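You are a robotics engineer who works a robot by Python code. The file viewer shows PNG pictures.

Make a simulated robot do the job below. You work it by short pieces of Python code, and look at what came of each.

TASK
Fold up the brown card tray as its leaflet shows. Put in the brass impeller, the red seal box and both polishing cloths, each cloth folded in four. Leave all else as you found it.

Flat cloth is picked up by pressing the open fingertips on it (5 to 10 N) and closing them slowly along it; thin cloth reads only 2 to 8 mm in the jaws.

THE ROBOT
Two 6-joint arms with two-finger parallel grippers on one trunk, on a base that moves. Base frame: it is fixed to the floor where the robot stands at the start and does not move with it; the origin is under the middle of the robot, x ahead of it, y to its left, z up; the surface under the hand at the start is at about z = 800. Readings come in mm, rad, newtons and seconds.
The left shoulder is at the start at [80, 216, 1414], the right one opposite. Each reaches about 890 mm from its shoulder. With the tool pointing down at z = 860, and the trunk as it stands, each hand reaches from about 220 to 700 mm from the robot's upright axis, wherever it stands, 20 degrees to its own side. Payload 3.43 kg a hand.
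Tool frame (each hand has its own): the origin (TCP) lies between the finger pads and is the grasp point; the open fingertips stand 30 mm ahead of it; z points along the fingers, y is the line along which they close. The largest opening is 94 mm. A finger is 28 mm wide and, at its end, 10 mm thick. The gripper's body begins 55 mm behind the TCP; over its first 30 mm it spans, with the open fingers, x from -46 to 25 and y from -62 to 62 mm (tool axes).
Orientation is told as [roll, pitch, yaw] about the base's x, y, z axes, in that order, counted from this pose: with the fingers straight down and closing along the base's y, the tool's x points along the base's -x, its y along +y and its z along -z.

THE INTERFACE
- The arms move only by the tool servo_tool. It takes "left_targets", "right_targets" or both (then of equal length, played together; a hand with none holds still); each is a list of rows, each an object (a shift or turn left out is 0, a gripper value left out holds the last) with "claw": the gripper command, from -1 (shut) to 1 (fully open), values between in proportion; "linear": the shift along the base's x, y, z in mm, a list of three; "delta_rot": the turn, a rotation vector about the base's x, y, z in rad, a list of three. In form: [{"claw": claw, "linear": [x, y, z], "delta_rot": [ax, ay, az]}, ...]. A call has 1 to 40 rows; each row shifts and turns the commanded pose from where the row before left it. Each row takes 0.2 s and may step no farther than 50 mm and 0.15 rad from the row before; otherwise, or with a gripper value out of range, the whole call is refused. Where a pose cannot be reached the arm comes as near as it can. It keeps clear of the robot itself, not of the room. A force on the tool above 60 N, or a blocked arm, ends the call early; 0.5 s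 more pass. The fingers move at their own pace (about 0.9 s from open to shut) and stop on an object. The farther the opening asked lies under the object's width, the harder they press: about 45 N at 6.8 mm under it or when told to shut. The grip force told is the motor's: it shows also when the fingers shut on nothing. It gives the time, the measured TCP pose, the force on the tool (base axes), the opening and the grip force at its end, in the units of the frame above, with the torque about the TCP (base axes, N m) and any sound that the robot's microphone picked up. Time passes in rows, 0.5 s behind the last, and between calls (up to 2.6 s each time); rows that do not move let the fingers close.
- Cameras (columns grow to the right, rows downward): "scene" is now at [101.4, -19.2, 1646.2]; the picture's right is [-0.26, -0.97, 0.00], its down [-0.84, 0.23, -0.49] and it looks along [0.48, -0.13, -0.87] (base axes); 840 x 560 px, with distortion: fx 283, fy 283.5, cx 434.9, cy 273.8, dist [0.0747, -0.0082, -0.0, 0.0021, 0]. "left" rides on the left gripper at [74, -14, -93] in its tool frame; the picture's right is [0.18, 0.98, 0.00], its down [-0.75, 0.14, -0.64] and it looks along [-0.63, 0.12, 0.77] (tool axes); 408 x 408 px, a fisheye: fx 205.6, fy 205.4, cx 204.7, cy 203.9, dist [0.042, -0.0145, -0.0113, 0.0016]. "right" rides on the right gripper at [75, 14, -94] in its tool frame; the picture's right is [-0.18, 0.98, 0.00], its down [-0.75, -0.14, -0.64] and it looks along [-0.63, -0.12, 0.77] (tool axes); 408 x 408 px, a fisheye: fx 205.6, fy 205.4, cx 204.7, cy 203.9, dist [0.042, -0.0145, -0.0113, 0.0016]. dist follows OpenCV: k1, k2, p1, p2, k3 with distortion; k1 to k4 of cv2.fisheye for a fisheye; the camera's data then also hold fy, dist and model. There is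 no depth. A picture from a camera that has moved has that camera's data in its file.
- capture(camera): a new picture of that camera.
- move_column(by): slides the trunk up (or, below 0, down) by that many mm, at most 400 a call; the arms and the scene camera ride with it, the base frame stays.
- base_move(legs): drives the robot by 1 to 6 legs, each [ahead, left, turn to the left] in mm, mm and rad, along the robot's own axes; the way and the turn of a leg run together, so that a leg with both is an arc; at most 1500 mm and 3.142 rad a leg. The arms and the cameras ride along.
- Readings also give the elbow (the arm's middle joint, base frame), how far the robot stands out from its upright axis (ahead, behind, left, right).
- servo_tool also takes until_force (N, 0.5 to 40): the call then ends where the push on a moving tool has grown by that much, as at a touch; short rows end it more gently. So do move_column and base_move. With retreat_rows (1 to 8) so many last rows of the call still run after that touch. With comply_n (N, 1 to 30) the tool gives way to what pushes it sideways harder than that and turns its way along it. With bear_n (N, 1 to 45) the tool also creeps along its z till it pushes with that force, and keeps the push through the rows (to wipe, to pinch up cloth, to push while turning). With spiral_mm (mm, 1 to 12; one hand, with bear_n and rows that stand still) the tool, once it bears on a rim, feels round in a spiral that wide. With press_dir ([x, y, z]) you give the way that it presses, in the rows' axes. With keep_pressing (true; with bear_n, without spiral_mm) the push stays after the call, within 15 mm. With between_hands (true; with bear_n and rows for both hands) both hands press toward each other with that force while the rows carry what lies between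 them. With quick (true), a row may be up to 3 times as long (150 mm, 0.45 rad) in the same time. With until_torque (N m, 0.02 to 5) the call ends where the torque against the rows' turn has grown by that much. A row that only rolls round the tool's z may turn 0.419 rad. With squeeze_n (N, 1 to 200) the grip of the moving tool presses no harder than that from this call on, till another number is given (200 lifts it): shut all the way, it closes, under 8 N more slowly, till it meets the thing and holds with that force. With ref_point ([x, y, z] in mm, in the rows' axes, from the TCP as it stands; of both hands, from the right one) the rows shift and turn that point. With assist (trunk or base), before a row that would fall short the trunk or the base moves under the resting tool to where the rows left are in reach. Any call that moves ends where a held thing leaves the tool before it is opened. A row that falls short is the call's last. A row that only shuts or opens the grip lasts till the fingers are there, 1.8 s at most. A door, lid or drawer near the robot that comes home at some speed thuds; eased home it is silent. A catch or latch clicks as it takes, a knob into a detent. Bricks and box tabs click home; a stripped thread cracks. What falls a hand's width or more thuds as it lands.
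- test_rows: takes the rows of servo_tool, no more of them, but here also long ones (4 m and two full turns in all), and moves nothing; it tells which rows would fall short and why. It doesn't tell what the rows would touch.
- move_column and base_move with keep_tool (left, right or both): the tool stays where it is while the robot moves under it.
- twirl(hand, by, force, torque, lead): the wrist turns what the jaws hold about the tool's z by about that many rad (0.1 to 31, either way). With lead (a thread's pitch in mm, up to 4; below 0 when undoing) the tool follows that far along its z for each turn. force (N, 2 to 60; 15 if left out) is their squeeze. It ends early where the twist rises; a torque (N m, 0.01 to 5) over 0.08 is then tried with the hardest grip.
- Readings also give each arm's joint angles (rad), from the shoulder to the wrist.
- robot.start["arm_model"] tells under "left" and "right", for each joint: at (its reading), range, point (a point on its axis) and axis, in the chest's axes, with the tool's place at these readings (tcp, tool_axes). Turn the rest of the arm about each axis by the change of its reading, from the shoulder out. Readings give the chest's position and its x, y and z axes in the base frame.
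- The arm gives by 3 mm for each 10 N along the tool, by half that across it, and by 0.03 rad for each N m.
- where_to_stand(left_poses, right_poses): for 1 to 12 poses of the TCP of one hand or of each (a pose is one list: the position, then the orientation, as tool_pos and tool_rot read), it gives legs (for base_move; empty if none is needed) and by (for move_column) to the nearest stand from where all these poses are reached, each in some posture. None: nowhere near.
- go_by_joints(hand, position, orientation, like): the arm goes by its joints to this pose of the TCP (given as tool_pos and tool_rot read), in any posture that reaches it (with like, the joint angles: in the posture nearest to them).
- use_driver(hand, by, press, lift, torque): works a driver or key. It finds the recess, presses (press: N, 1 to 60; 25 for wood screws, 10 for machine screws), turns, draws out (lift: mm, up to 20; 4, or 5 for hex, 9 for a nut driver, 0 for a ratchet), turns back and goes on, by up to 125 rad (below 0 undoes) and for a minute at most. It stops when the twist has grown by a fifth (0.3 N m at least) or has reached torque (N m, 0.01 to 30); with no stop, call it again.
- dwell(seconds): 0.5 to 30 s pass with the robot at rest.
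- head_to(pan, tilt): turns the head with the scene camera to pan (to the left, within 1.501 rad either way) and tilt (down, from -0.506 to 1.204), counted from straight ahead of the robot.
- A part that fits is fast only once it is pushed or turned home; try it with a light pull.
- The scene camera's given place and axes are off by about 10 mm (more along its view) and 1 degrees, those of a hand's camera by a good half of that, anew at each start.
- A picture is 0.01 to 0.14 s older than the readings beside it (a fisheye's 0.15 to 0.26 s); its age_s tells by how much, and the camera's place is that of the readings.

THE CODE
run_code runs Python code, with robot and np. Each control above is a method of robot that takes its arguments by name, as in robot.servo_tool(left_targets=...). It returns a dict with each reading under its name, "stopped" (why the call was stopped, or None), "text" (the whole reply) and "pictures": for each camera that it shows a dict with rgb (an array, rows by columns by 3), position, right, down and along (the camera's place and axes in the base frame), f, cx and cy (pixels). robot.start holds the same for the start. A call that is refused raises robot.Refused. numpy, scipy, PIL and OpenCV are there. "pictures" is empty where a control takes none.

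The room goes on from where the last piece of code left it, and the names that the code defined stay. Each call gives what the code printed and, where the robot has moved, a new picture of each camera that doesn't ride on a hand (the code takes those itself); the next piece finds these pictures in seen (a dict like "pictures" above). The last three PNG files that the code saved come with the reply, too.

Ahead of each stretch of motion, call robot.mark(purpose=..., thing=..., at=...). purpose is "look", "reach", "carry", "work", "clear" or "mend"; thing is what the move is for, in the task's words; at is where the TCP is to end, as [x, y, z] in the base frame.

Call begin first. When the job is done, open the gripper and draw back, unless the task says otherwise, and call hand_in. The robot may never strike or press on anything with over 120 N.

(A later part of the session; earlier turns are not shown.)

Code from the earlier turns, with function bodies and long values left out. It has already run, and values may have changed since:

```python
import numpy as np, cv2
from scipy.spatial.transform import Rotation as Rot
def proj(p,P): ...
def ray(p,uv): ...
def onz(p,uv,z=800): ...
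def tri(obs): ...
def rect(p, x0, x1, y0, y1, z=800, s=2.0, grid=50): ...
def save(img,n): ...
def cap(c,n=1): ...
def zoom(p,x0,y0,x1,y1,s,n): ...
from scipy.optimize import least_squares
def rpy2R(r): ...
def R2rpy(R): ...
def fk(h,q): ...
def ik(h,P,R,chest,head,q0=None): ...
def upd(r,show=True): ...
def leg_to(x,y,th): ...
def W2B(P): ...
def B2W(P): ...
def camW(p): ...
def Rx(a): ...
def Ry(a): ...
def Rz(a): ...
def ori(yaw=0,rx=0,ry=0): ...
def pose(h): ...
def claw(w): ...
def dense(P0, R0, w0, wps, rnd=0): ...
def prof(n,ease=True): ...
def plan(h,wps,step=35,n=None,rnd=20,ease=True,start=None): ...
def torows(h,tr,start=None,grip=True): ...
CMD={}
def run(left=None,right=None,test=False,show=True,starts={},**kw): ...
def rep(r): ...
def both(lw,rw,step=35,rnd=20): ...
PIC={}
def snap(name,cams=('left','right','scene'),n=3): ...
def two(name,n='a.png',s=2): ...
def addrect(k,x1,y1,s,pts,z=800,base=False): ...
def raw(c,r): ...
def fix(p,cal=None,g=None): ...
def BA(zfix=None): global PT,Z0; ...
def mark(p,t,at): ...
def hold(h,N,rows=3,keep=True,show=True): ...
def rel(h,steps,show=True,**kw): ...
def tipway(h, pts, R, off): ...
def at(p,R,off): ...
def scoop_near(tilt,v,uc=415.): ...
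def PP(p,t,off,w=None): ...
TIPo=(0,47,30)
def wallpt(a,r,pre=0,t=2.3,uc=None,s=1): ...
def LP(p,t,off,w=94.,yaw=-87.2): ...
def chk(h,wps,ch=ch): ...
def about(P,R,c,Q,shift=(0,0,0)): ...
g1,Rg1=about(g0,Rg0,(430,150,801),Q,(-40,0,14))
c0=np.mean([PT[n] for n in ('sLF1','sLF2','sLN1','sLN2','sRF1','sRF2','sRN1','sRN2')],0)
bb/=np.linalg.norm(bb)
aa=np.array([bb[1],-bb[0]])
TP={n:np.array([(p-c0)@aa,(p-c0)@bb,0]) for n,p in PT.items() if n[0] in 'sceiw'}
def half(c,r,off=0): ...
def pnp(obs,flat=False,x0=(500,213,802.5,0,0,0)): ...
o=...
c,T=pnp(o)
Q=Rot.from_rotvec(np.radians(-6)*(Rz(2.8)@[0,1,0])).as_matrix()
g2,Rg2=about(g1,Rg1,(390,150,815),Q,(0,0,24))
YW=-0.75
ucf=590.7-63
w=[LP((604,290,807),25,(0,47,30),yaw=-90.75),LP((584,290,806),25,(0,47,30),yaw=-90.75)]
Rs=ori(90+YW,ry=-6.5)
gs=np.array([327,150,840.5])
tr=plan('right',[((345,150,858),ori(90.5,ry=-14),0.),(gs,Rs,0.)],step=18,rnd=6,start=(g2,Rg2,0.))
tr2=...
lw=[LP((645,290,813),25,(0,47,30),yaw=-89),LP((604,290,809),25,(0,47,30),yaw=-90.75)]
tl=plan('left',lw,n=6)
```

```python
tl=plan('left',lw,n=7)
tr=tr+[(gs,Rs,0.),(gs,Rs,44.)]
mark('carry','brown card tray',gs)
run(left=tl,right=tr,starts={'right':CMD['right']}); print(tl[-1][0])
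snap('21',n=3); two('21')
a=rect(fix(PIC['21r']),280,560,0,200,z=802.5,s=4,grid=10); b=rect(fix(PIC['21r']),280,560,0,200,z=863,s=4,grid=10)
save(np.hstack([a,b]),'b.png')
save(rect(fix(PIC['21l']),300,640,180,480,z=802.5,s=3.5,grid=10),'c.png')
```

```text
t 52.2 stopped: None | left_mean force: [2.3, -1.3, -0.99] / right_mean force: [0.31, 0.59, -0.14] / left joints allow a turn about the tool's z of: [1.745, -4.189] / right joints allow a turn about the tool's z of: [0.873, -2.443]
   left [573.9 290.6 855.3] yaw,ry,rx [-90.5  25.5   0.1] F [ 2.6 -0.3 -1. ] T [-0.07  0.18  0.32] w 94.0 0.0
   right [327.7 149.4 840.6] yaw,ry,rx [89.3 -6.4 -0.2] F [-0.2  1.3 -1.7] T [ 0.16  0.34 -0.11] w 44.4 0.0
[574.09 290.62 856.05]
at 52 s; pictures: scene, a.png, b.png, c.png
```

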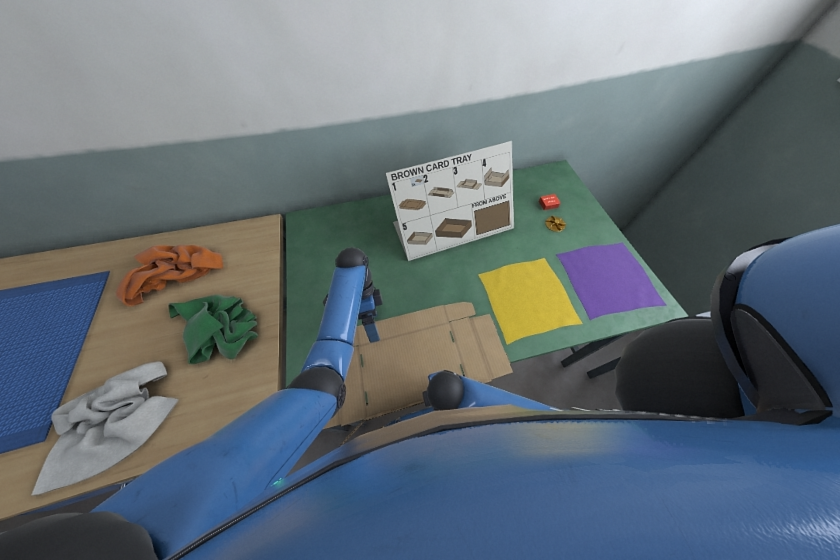

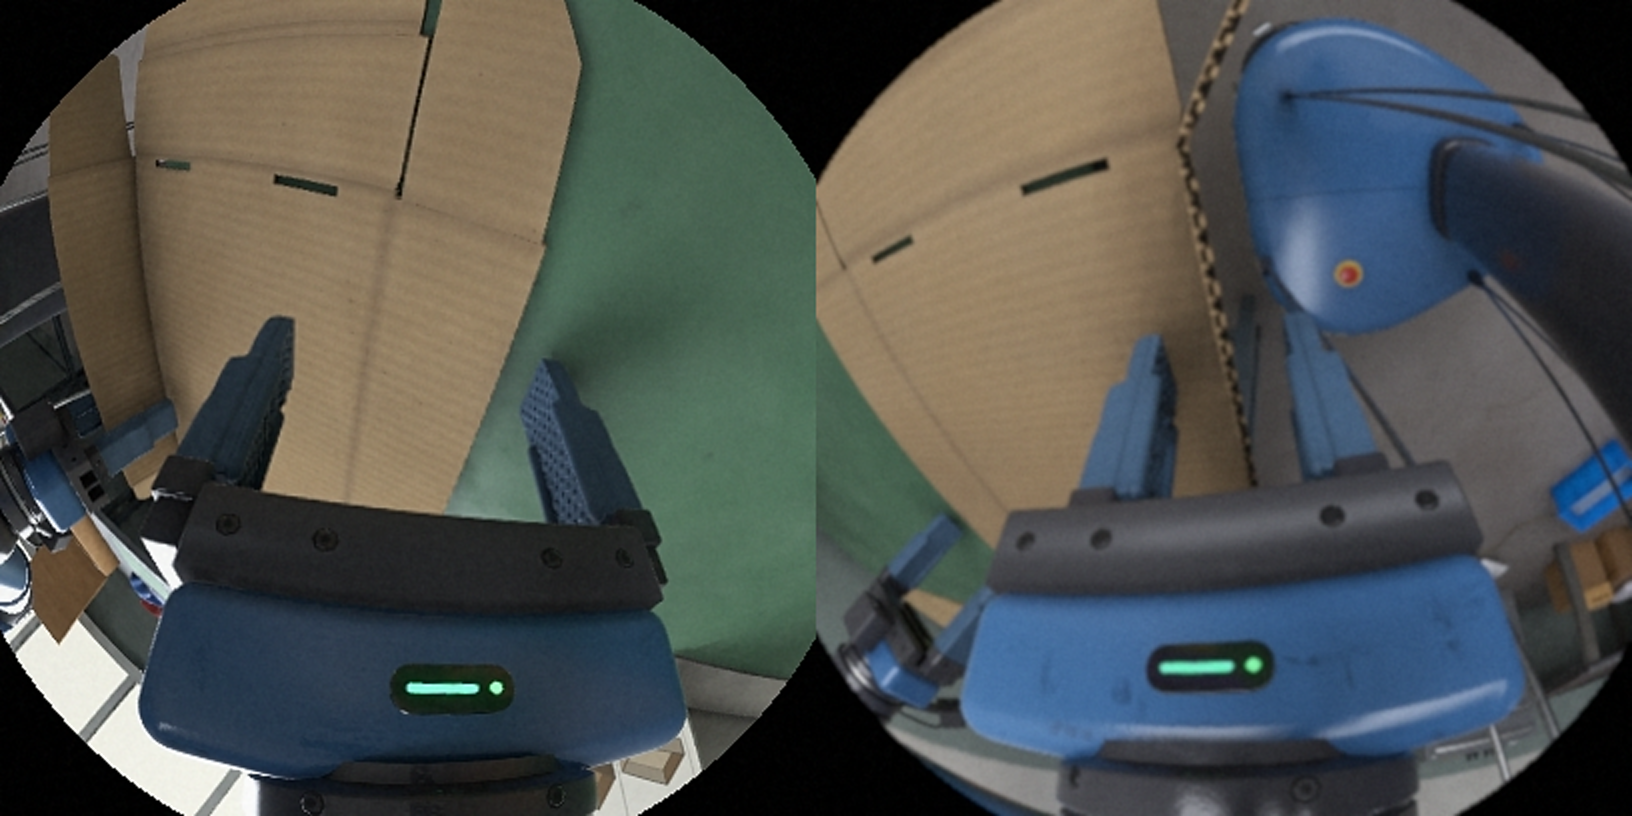

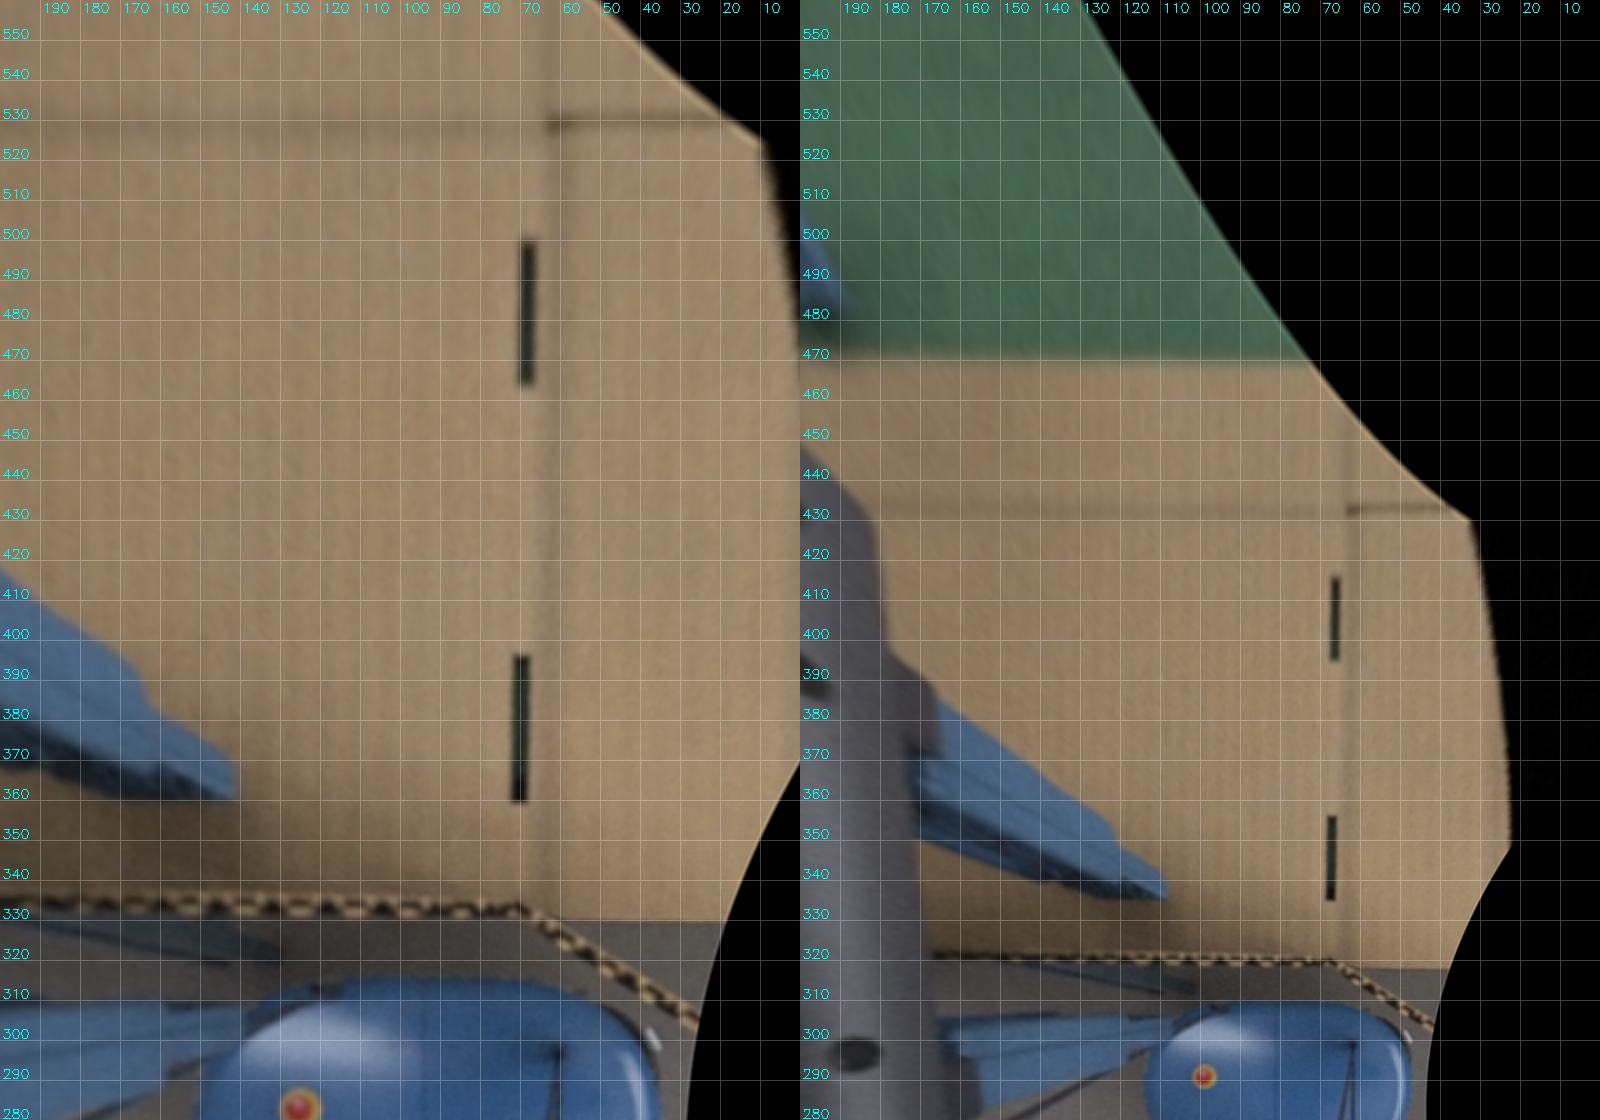

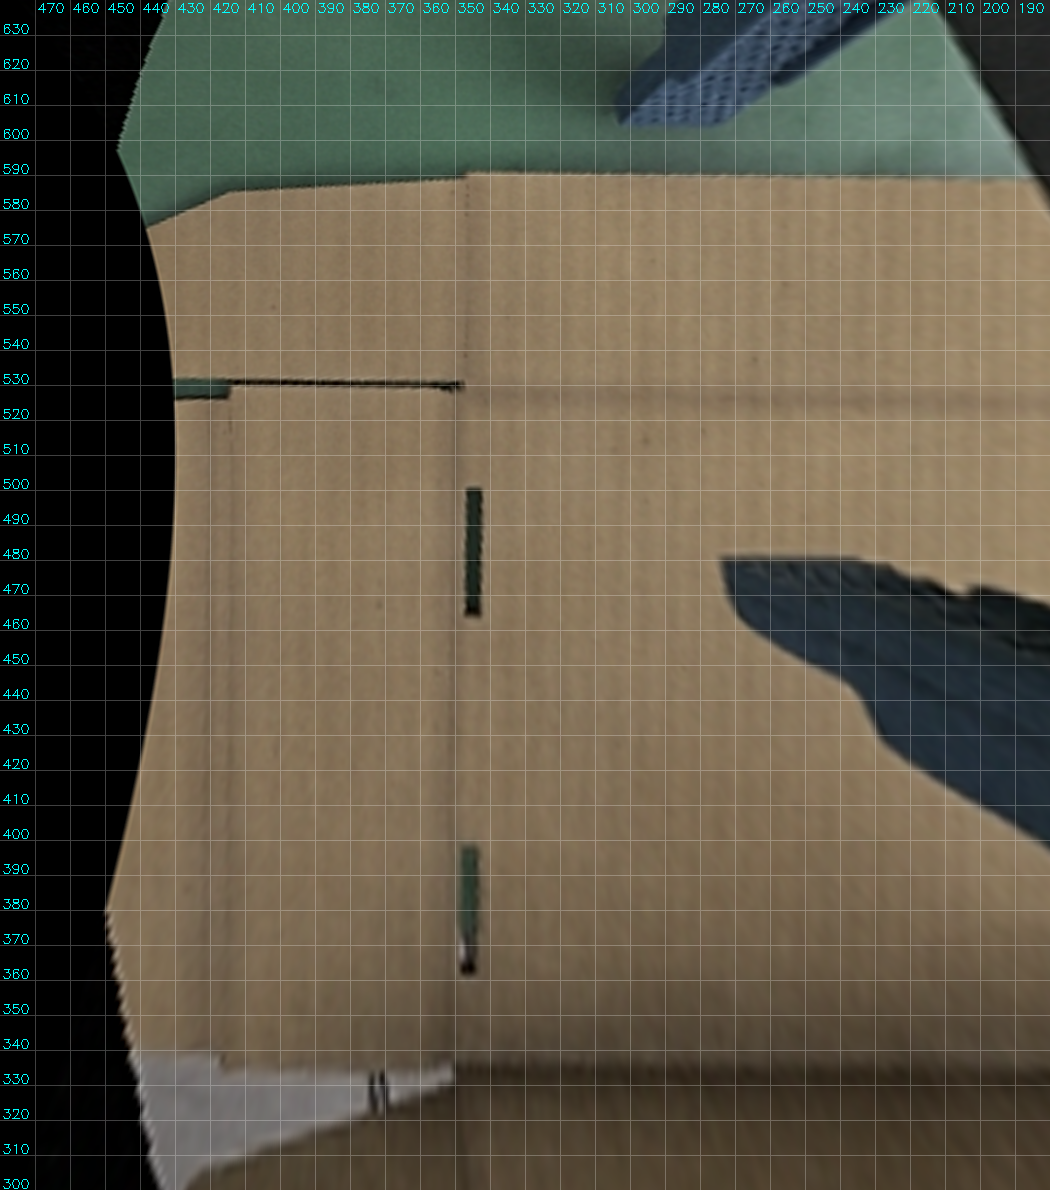

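```python
R0h=ori(89.4); ph=np.array([399.5,148,833.5])
tr=plan('right',[((326,150,880),ori(89.4,ry=-5),44),((330,150,905),ori(89.4,ry=-3),60),((398,148,905),R0h,94),((399.5,148,870),R0h,94),(ph,R0h,94)],step=30,rnd=10,start=(gs,Rs,44.))
def rock(deg,pre=1.8):
    P,R=about(ph,R0h,(370.5,148,800),Ry(-deg),(0,0,-pre)); return (P,R,94.)
tr+=[rock(2.5,1),rock(5,1.8),rock(7,2)]
print(run(right=tr,starts={'right':CMD['right']},test=True))
mark('work','brown card tray',tr[-1][0])
run(right=tr,starts={'right':CMD['right']}); print(tr[-1][0])
snap('22',n=2); two('22')
```

```text
every row is in reach
t 54.9 stopped: None | right joints allow a turn about the tool's z of: [3.84, -2.094]
   left [573.7 290.6 855.2] yaw,ry,rx [-90.5  25.5   0.1] F [ 2.3 -0.5 -0.6] T [-0.05  0.15  0.3 ] w 94.0 0.1
   right [396.  147.4 836.7] yaw,ry,rx [89.5 -6.5 -0.1] F [ 0.  -1.7  4.6] T [0.35 0.39 0.06] w 94.0 0.0
[395.2  148.   834.78]
at 55 s; pictures: scene, a.png
```

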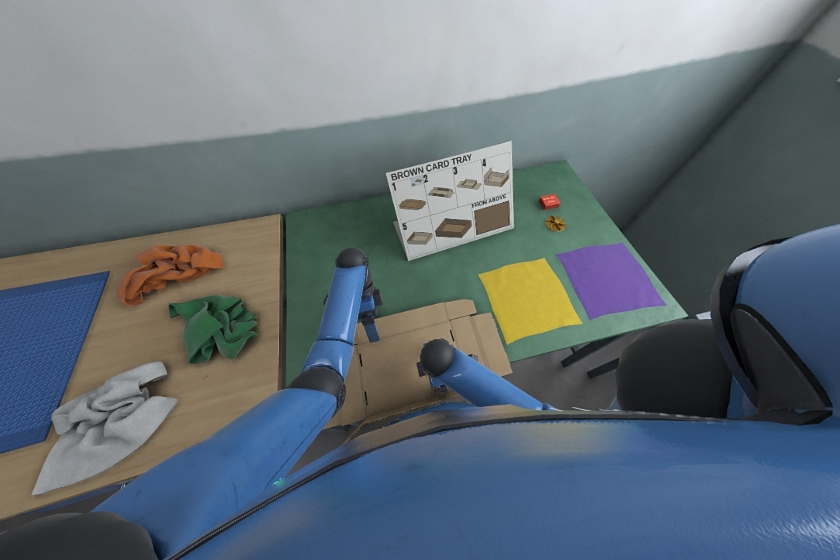

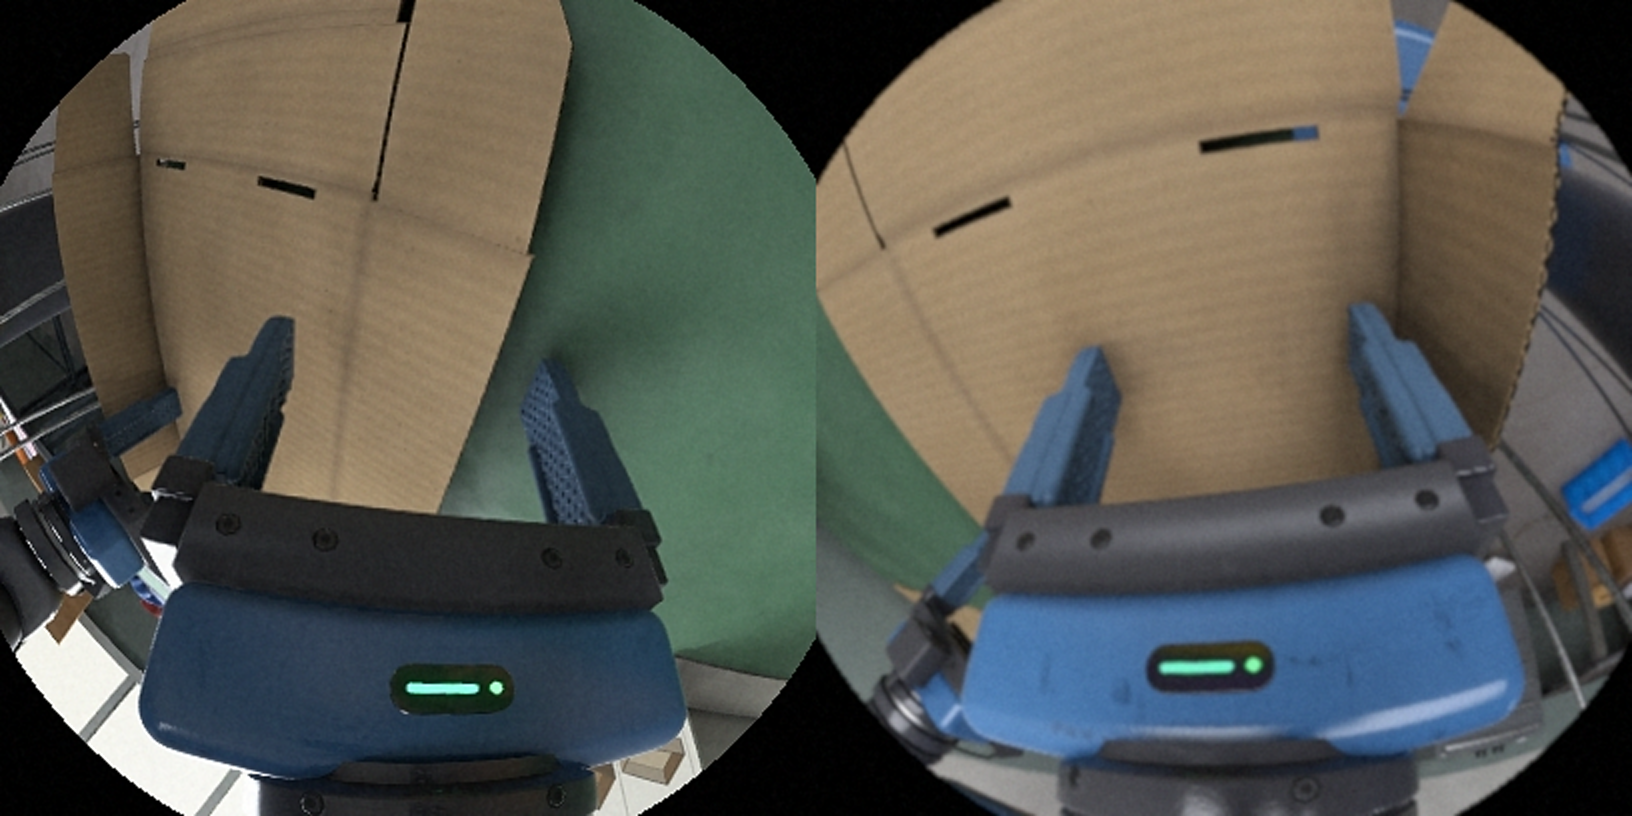

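```python
o=[('22l',n,half(*p)) for n,p in dict(sLN2=(157,162),sLN1=(185,165),sLF2=(258,181),sLF1=(315,194),cLF=(375,200)).items()]
o+=[('22r',n,half(*p,816)) for n,p in dict(sRN2=(1318,132),sRN1=(1200,148),sRF2=(1010,202),sRF1=(935,233),cRF=(884,247)).items()]
c,T=pnp(o,x0=(430,207,808,0,-6,0))
print(c+T@[159.5,83,0],c+T@[159.5,141.4,0],c+T@[97,83,0])
p=fix(PIC['22l']); d=ray(p,half(533,255))[0]; cr=c+T@[97,141.4,0]
ts=np.linspace(80,250,1000); X=p['position']+ts[:,None]*d; e=np.abs(np.linalg.norm(X-cr,axis=1)-62.3)+np.abs((X-c)@T[:,1]-141.4); print(X[e.argmin()],e.min())
```

```text
tray [428.7  207.52 809.31  -0.66  -6.39  -0.33] rms 0.59
[588.15 288.77 826.71] [588.82 347.16 826.45] [526.04 289.45 819.75]
[589.47 347.12 825.19] 0.7440767128782539
at 55 s; pictures: none, as the robot has not moved
```

```python
yl=-90.5
tl=[LP((597,290,807),25,(0,47,30),yaw=yl),LP((588,290,806.3),25,(0,47,30),yaw=yl),LP((583.5,290,806.3),25,(0,47,30),yaw=yl)]
Rh=ori(89.4,ry=4); Ph=at((451.8,148,799.8),Rh,(0,-52,30))
tr=[CMD['right']]*3+[rock(4,2),rock(1,2),(Ph,Rh,94.)]
mark('reach','brown card tray',tl[-1][0])
run(left=tl,right=tr,starts={'right':CMD['right'],'left':CMD['left']},show=False); print(tl[-1][0])
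hold('right',40,rows=3)
snap('23',n=2); two('23')
```

```text
[553.58 290.41 853.35]
t 57.3 stopped: None | left_mean force: [4.04, -1.56, -2.55] / right_mean force: [-8.74, 0.13, 24.06] / right_still pressing with: 40 / right joints allow a turn about the tool's z of: [3.84, -1.92]
   left [552.9 290.3 852. ] yaw,ry,rx [-90.5  25.2   0.1] F [ 5.3  0.9 -3.5] T [ 0.06 -0.22  0.54] w 94.0 0.2
   right [401.1 148.4 833.9] yaw,ry,rx [89.4  1.5  0. ] F [-10.6  -6.4  36.8] T [ 0.44 -1.6   0.24] w 92.8 0.1
at 57 s; pictures: scene, a.png
```

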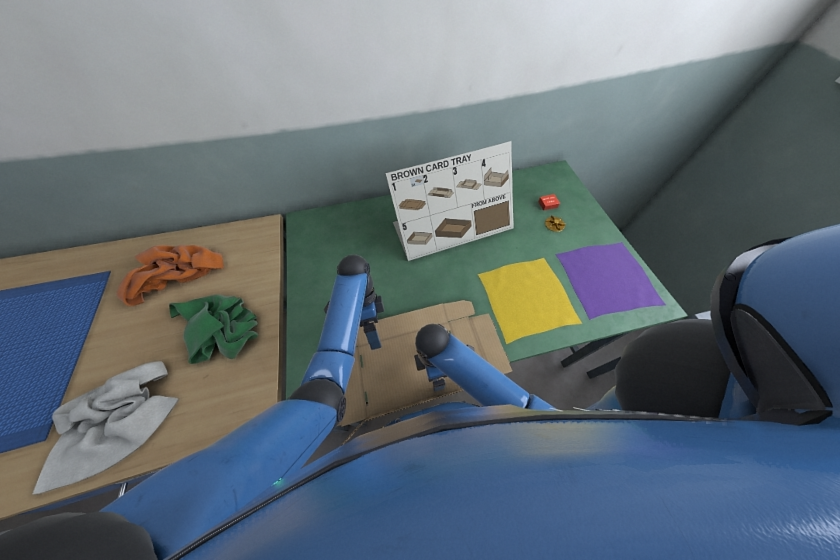

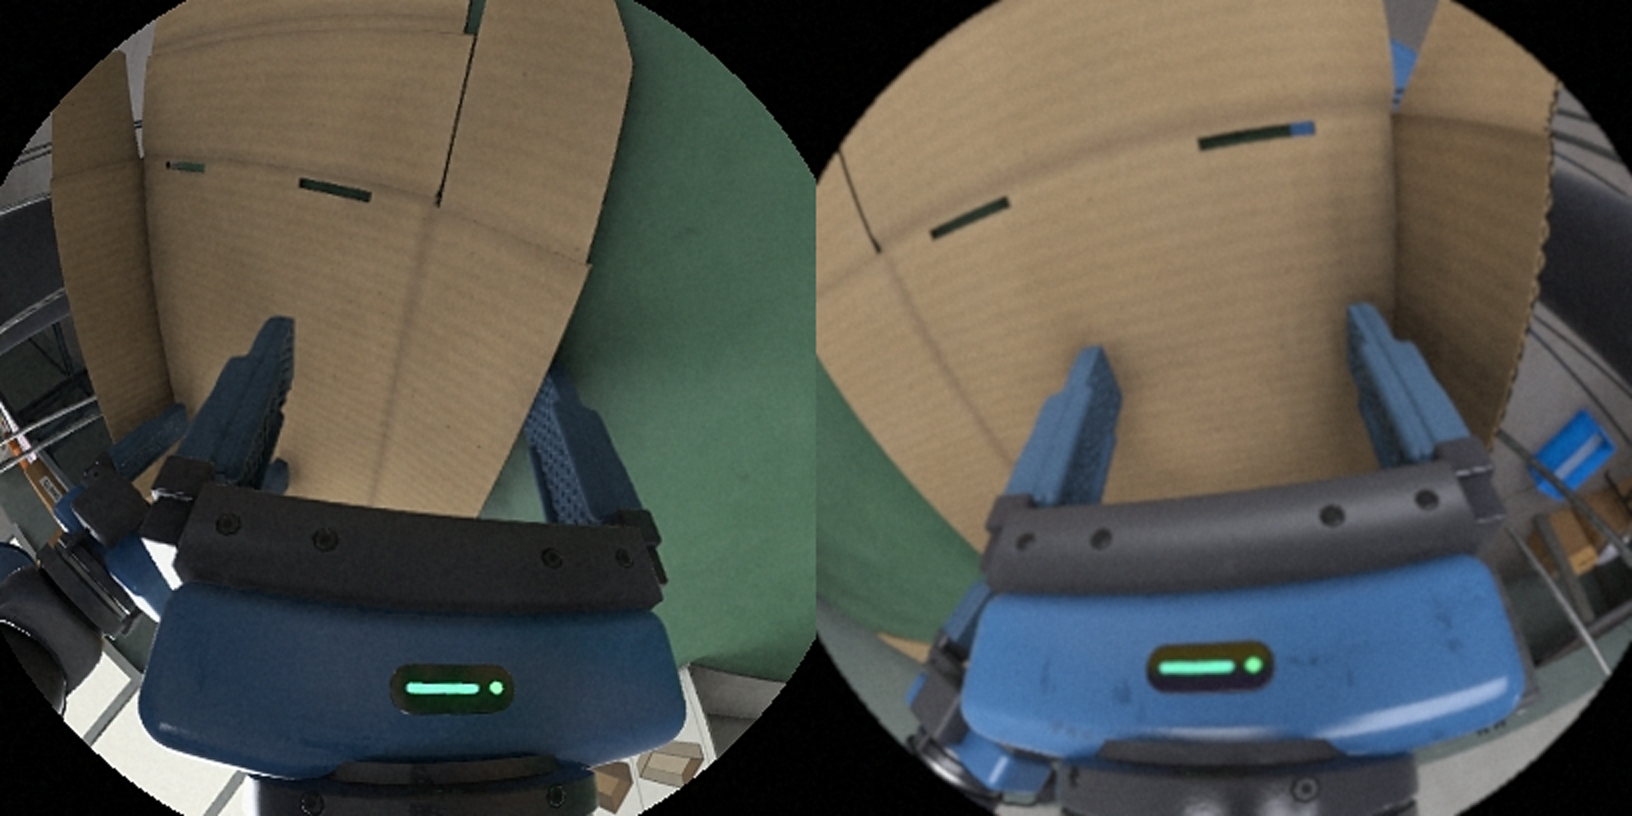

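```python
o=[('23l',n,half(*p)) for n,p in dict(sLN2=(166,165),sLN1=(205,169),sLF2=(299,183),sLF1=(371,198),cLF=(438,206)).items()]
o+=[('23r',n,half(*p,816)) for n,p in dict(sRN2=(1314,128),sRN1=(1199,145),sRF2=(1008,202),sRF1=(932,235),cRF=(879,251)).items()]
c,T=pnp(o,x0=(430,207,803,0,0,0))
cr=c+T@[97.2,83,0]; ucf=cr[0]; print(cr)
arc=[]
for a,t,d,dz in ((20,24,2,0),(30,21,3,0),(42,16,3.5,0),(55,11,3.5,0),(68,6,3.5,-1),(81,2,3,-3)):
    arc.append(LP((ucf+63.5*np.cos(np.radians(a))-d,290,801+63.5*np.sin(np.radians(a))+dz),t,(0,47,20),yaw=yl))
for a,pre in ((97,1.5),(113,2),(128,2.5),(140,3),(146,3),(146,3),(146,3)):
    u,z=wallpt(a,51,pre,uc=ucf,s=-1); arc.append(LP((u,290,z),0,TIPo,yaw=yl))
print(np.array([a[0] for a in arc]),CMD['left'][0])
print(run(left=arc,starts={'left':CMD['left']},test=True))
```

```text
tray [428.78 207.69 802.46  -0.15  -0.51   0.01] rms 0.56
[526.2  290.44 803.34]
[[549.07 290.41 860.11]
 [541.48 290.41 868.26]
 [530.22 290.41 875.67]
 [516.8  290.41 881.62]
 [501.84 290.41 883.68]
 [486.86 290.41 882.35]
 [473.78 290.41 883.02]
 [459.55 290.41 879.36]
 [447.64 290.41 872.37]
 [439.68 290.41 864.55]
 [436.53 290.41 860.24]
 [436.53 290.41 860.24]
 [436.53 290.41 860.24]] [553.58 290.41 853.35]
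every row is in reach
at 57 s; pictures: scene
```

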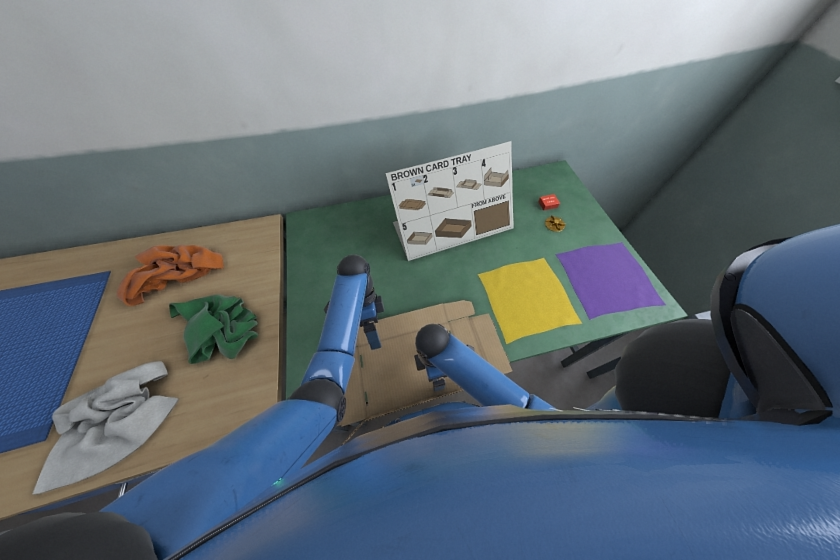

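```python
mark('work','brown card tray',arc[-1][0])
run(left=arc,starts={'left':CMD['left']})
snap('24',n=1); two('24')
```

```text
t 60.0 stopped: None | left_mean force: [8.57, -2.0, 9.61] / right_mean force: [-12.22, -2.31, 38.86] / right_still pressing with: 40 / left joints allow a turn about the tool's z of: [1.92, -2.618]
   left [438.5 290.4 864.5] yaw,ry,rx [-90.   -1.3  -0. ] F [7.9 1.2 8.7] T [ 0.   -0.81  0.08] w 94.0 0.1
   right [400.7 148.4 833.3] yaw,ry,rx [89.3  0.7 -0.1] F [-10.9  -6.7  38.9] T [ 0.42 -1.61  0.01] w 92.8 0.1
at 60 s; pictures: scene, a.png
```

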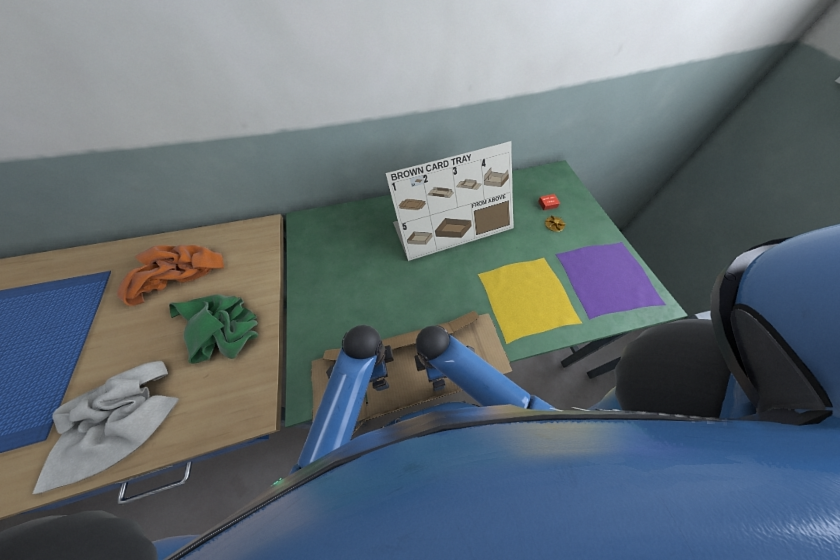

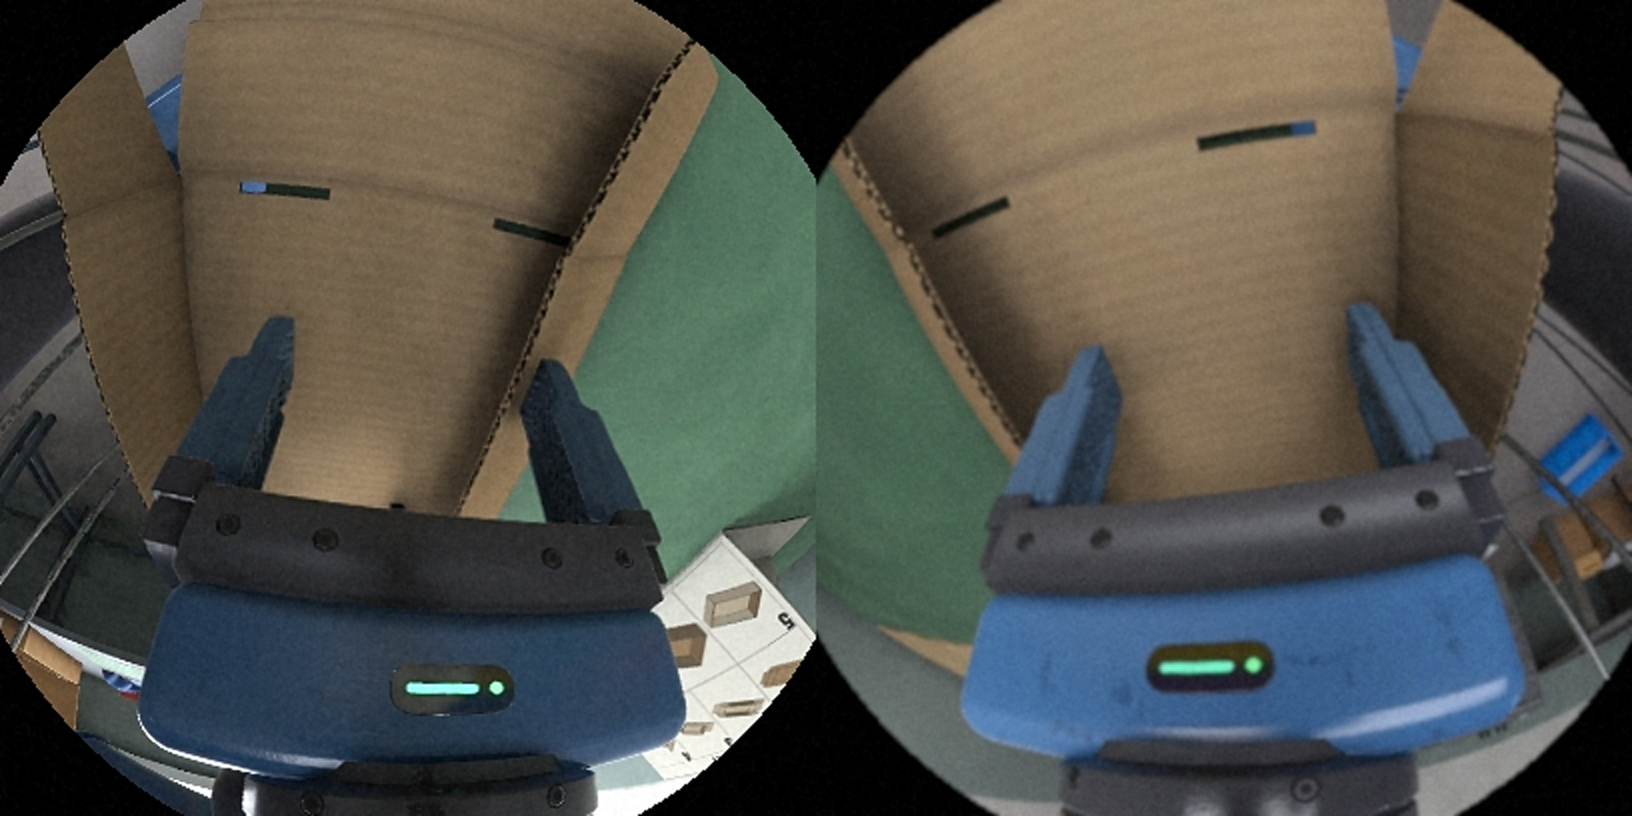

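```python
arc=[]
for a,pre in ((150,3),(154,3.5)):
    u,z=wallpt(a,51,pre,uc=ucf,s=-1); arc.append(LP((u,290,z),0,TIPo,yaw=yl))
run(left=arc,starts={'left':CMD['left']},until_force=6); print(arc[-1][0])
snap('25',n=1); two('25')
```

```text
t 61.7 stopped: stopped in row 2 (left hand): the force on the tool changed by as much as was asked; the commanded pose now lies on the row's line, as far along as the tool got | right_still pressing with: 40 / left joints allow a turn about the tool's z of: [1.92, -2.618] / stopped in row 2 (left hand): the force on the tool changed by as much as was asked; the commanded pose now lies on the row's line, as far along as the tool got
   left [438.5 290.2 864.9] yaw,ry,rx [-89.8  -1.7   0.2] F [5.4 1.  4.8] T [-0.04 -0.39  0.13] w 94.0 0.2
   right [400.6 148.5 833.1] yaw,ry,rx [89.3  0.5  0. ] F [-10.6  -6.3  40.2] T [ 0.45 -1.68  0.02] w 92.8 0.0
[432.84 290.41 853.58]
at 62 s; pictures: scene, a.png
```

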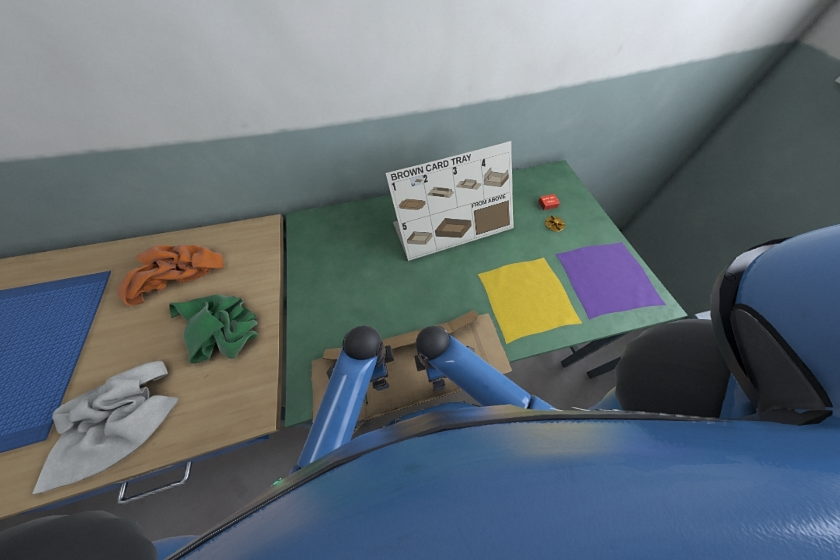

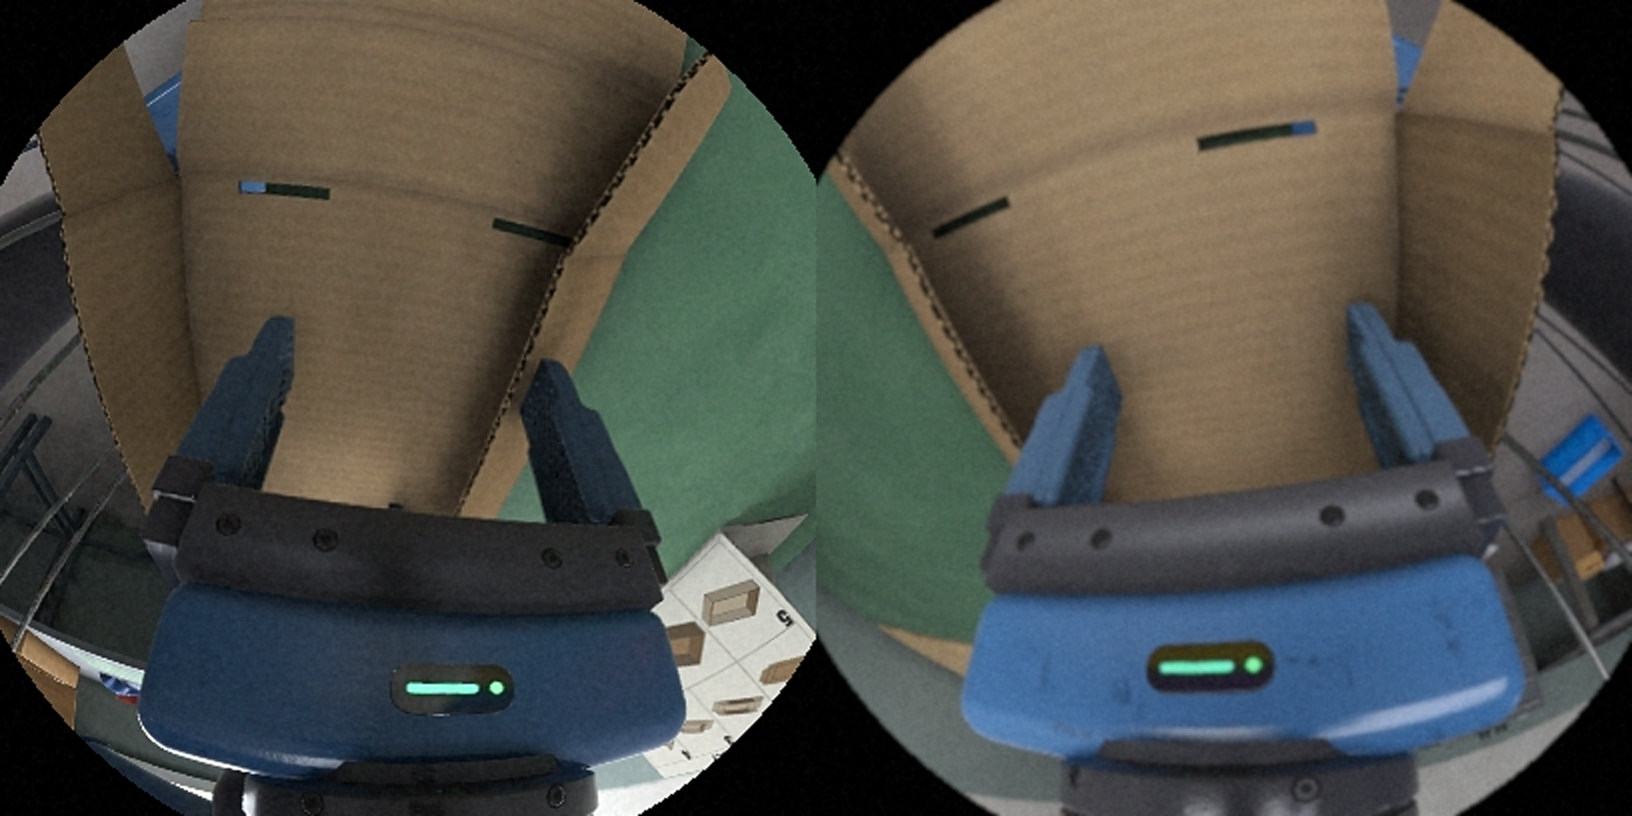

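```python
def toolrect(p,xplane,y0,y1,z0,z1,s=8):
    T,R=p['tool']; ys=y0+(np.arange(int((y1-y0)*s))+.5)/s; zs=z0+(np.arange(int((z1-z0)*s))+.5)/s
    Y,Z=np.meshgrid(ys,zs); X=T+np.c_[np.full(Y.size,xplane),Y.ravel(),Z.ravel()]@R.T
    uv=proj(fix(p),X).astype(np.float32); img=cv2.remap(p['rgb'],uv[:,0].reshape(Y.shape),uv[:,1].reshape(Y.shape),cv2.INTER_CUBIC)
    for y in range(y0,y1,10): cv2.line(img,(int((y-y0)*s),0),(int((y-y0)*s),img.shape[0]),(255,255,255),1); cv2.putText(img,str(y),(int((y-y0)*s)+2,12),0,.45,(0,255,255),1)
    for z in range(z0,z1,10): cv2.line(img,(0,int((z-z0)*s)),(img.shape[1],int((z-z0)*s)),(255,255,255),1); cv2.putText(img,str(z),(2,int((z-z0)*s)-2),0,.45,(0,255,255),1)
    return img
save(toolrect(PIC['18r'],13.5,-40,40,-70,40),'b.png')
wp=[]
for a in (130,110,90):
    u,z=wallpt(a,51,0,uc=ucf,s=-1); wp.append(LP((u,290,z),0,TIPo,yaw=yl))
Rl=ori(-90.5)
wp+=[LP((545,292,862),0,TIPo,yaw=yl),((515,315,910),Rl,94),((560,380,912),Rl,40),((585,415,895),Rl,0),((587,415,850),Rl,0)]
tl=plan('left',wp,step=24,rnd=10)
print(run(left=tl,test=True))
mark('reach','brown card tray',tl[-1][0])
run(left=tl); print(tl[-1][0])
snap('26',n=2); two('26')
```

```text
every row is in reach
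t 65.4 stopped: None | right_still pressing with: 40 / left joints allow a turn about the tool's z of: [1.396, -4.538]
   left [586.  415.6 847.9] yaw,ry,rx [-90.9   1.8  -0.1] F [-0.9 -0.7  0.8] T [ 0.09 -0.34  0.25] w 0.0 35.2
   right [400.7 148.5 833.1] yaw,ry,rx [89.2  0.5  0. ] F [-10.7  -6.2  40.1] T [ 0.45 -1.67 -0.01] w 92.8 0.1
[587. 415. 850.]
at 65 s; pictures: scene, b.png, a.png
```

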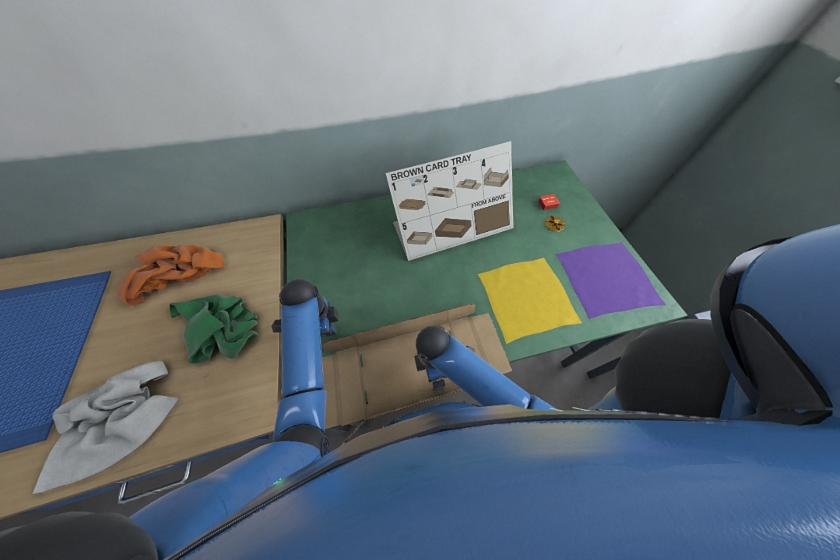

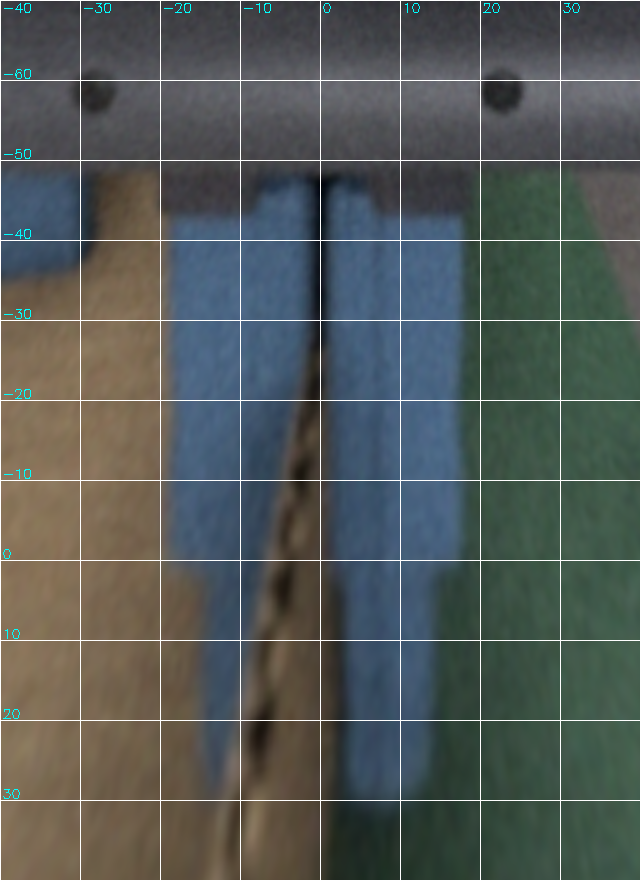

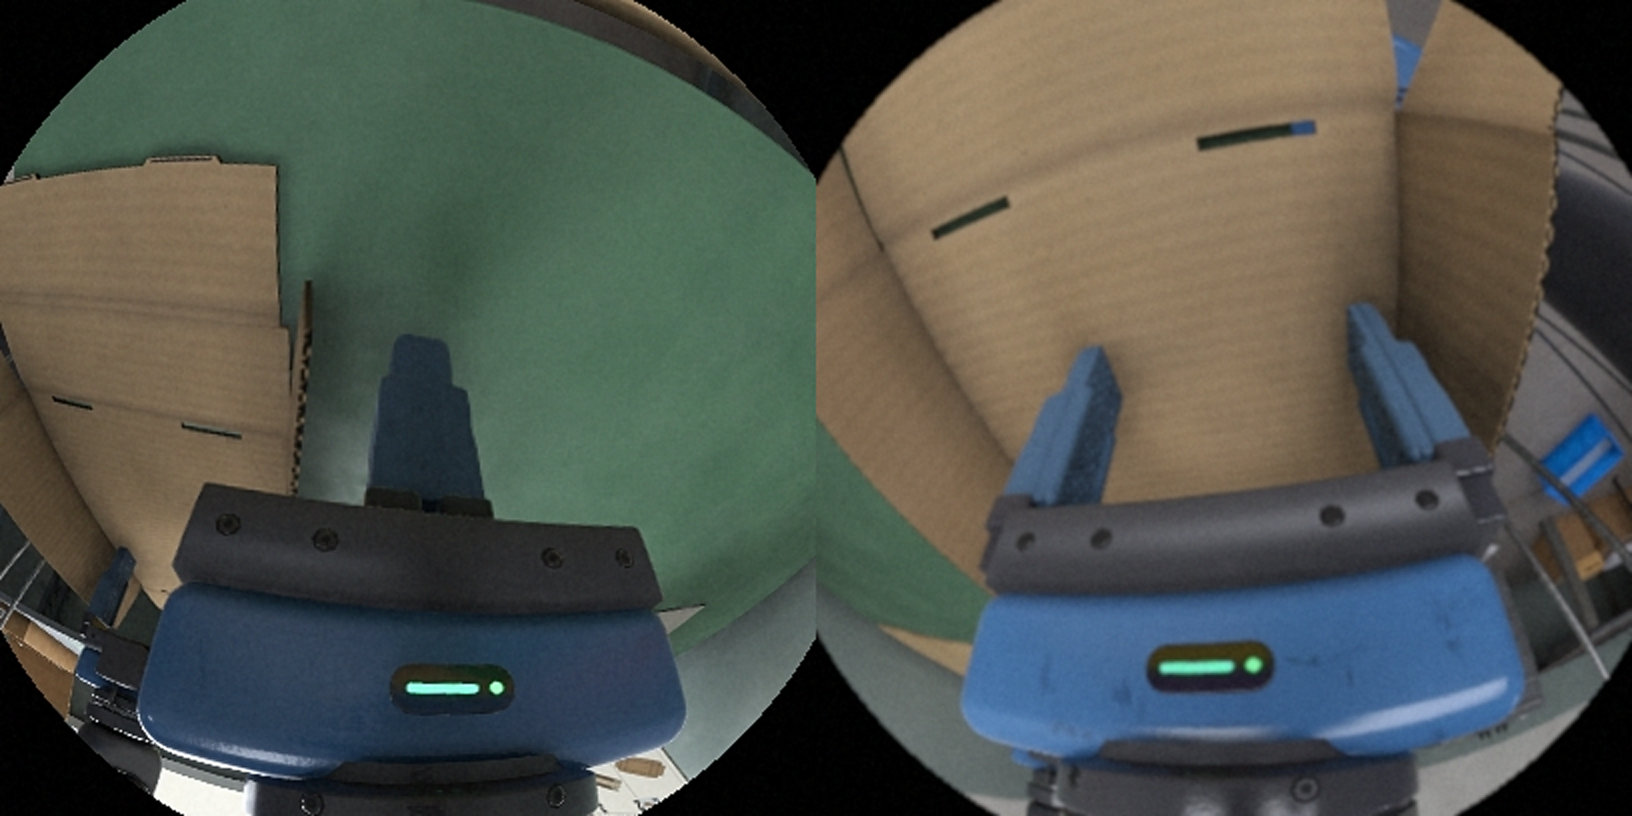

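```python
a=rect(fix(PIC['26l']),330,600,300,510,z=802.5,s=4,grid=10); b=rect(fix(PIC['26l']),330,600,300,510,z=858,s=4,grid=10)
save(np.hstack([a,b]),'a.png')
print(fix(PIC['26l'])['position'])
o=[('26l',n,half(*p)) for n,p in dict(sLN2=(52,399),sLN1=(92,408),sLF2=(182,426),sLF1=(241,437)).items()]
o+=[('26r',n,half(*p,816)) for n,p in dict(sRN2=(1315,128),sRN1=(1198,145),sRF2=(1008,202),sRF1=(933,235)).items()]
c,T=pnp(o,x0=(430,207,803,0,0,0))
```

```text
[572.68 505.12 951.12]
tray [430.06 207.77 801.88  -0.59   0.01  -0.38] rms 0.22
at 65 s; pictures: a.png
```

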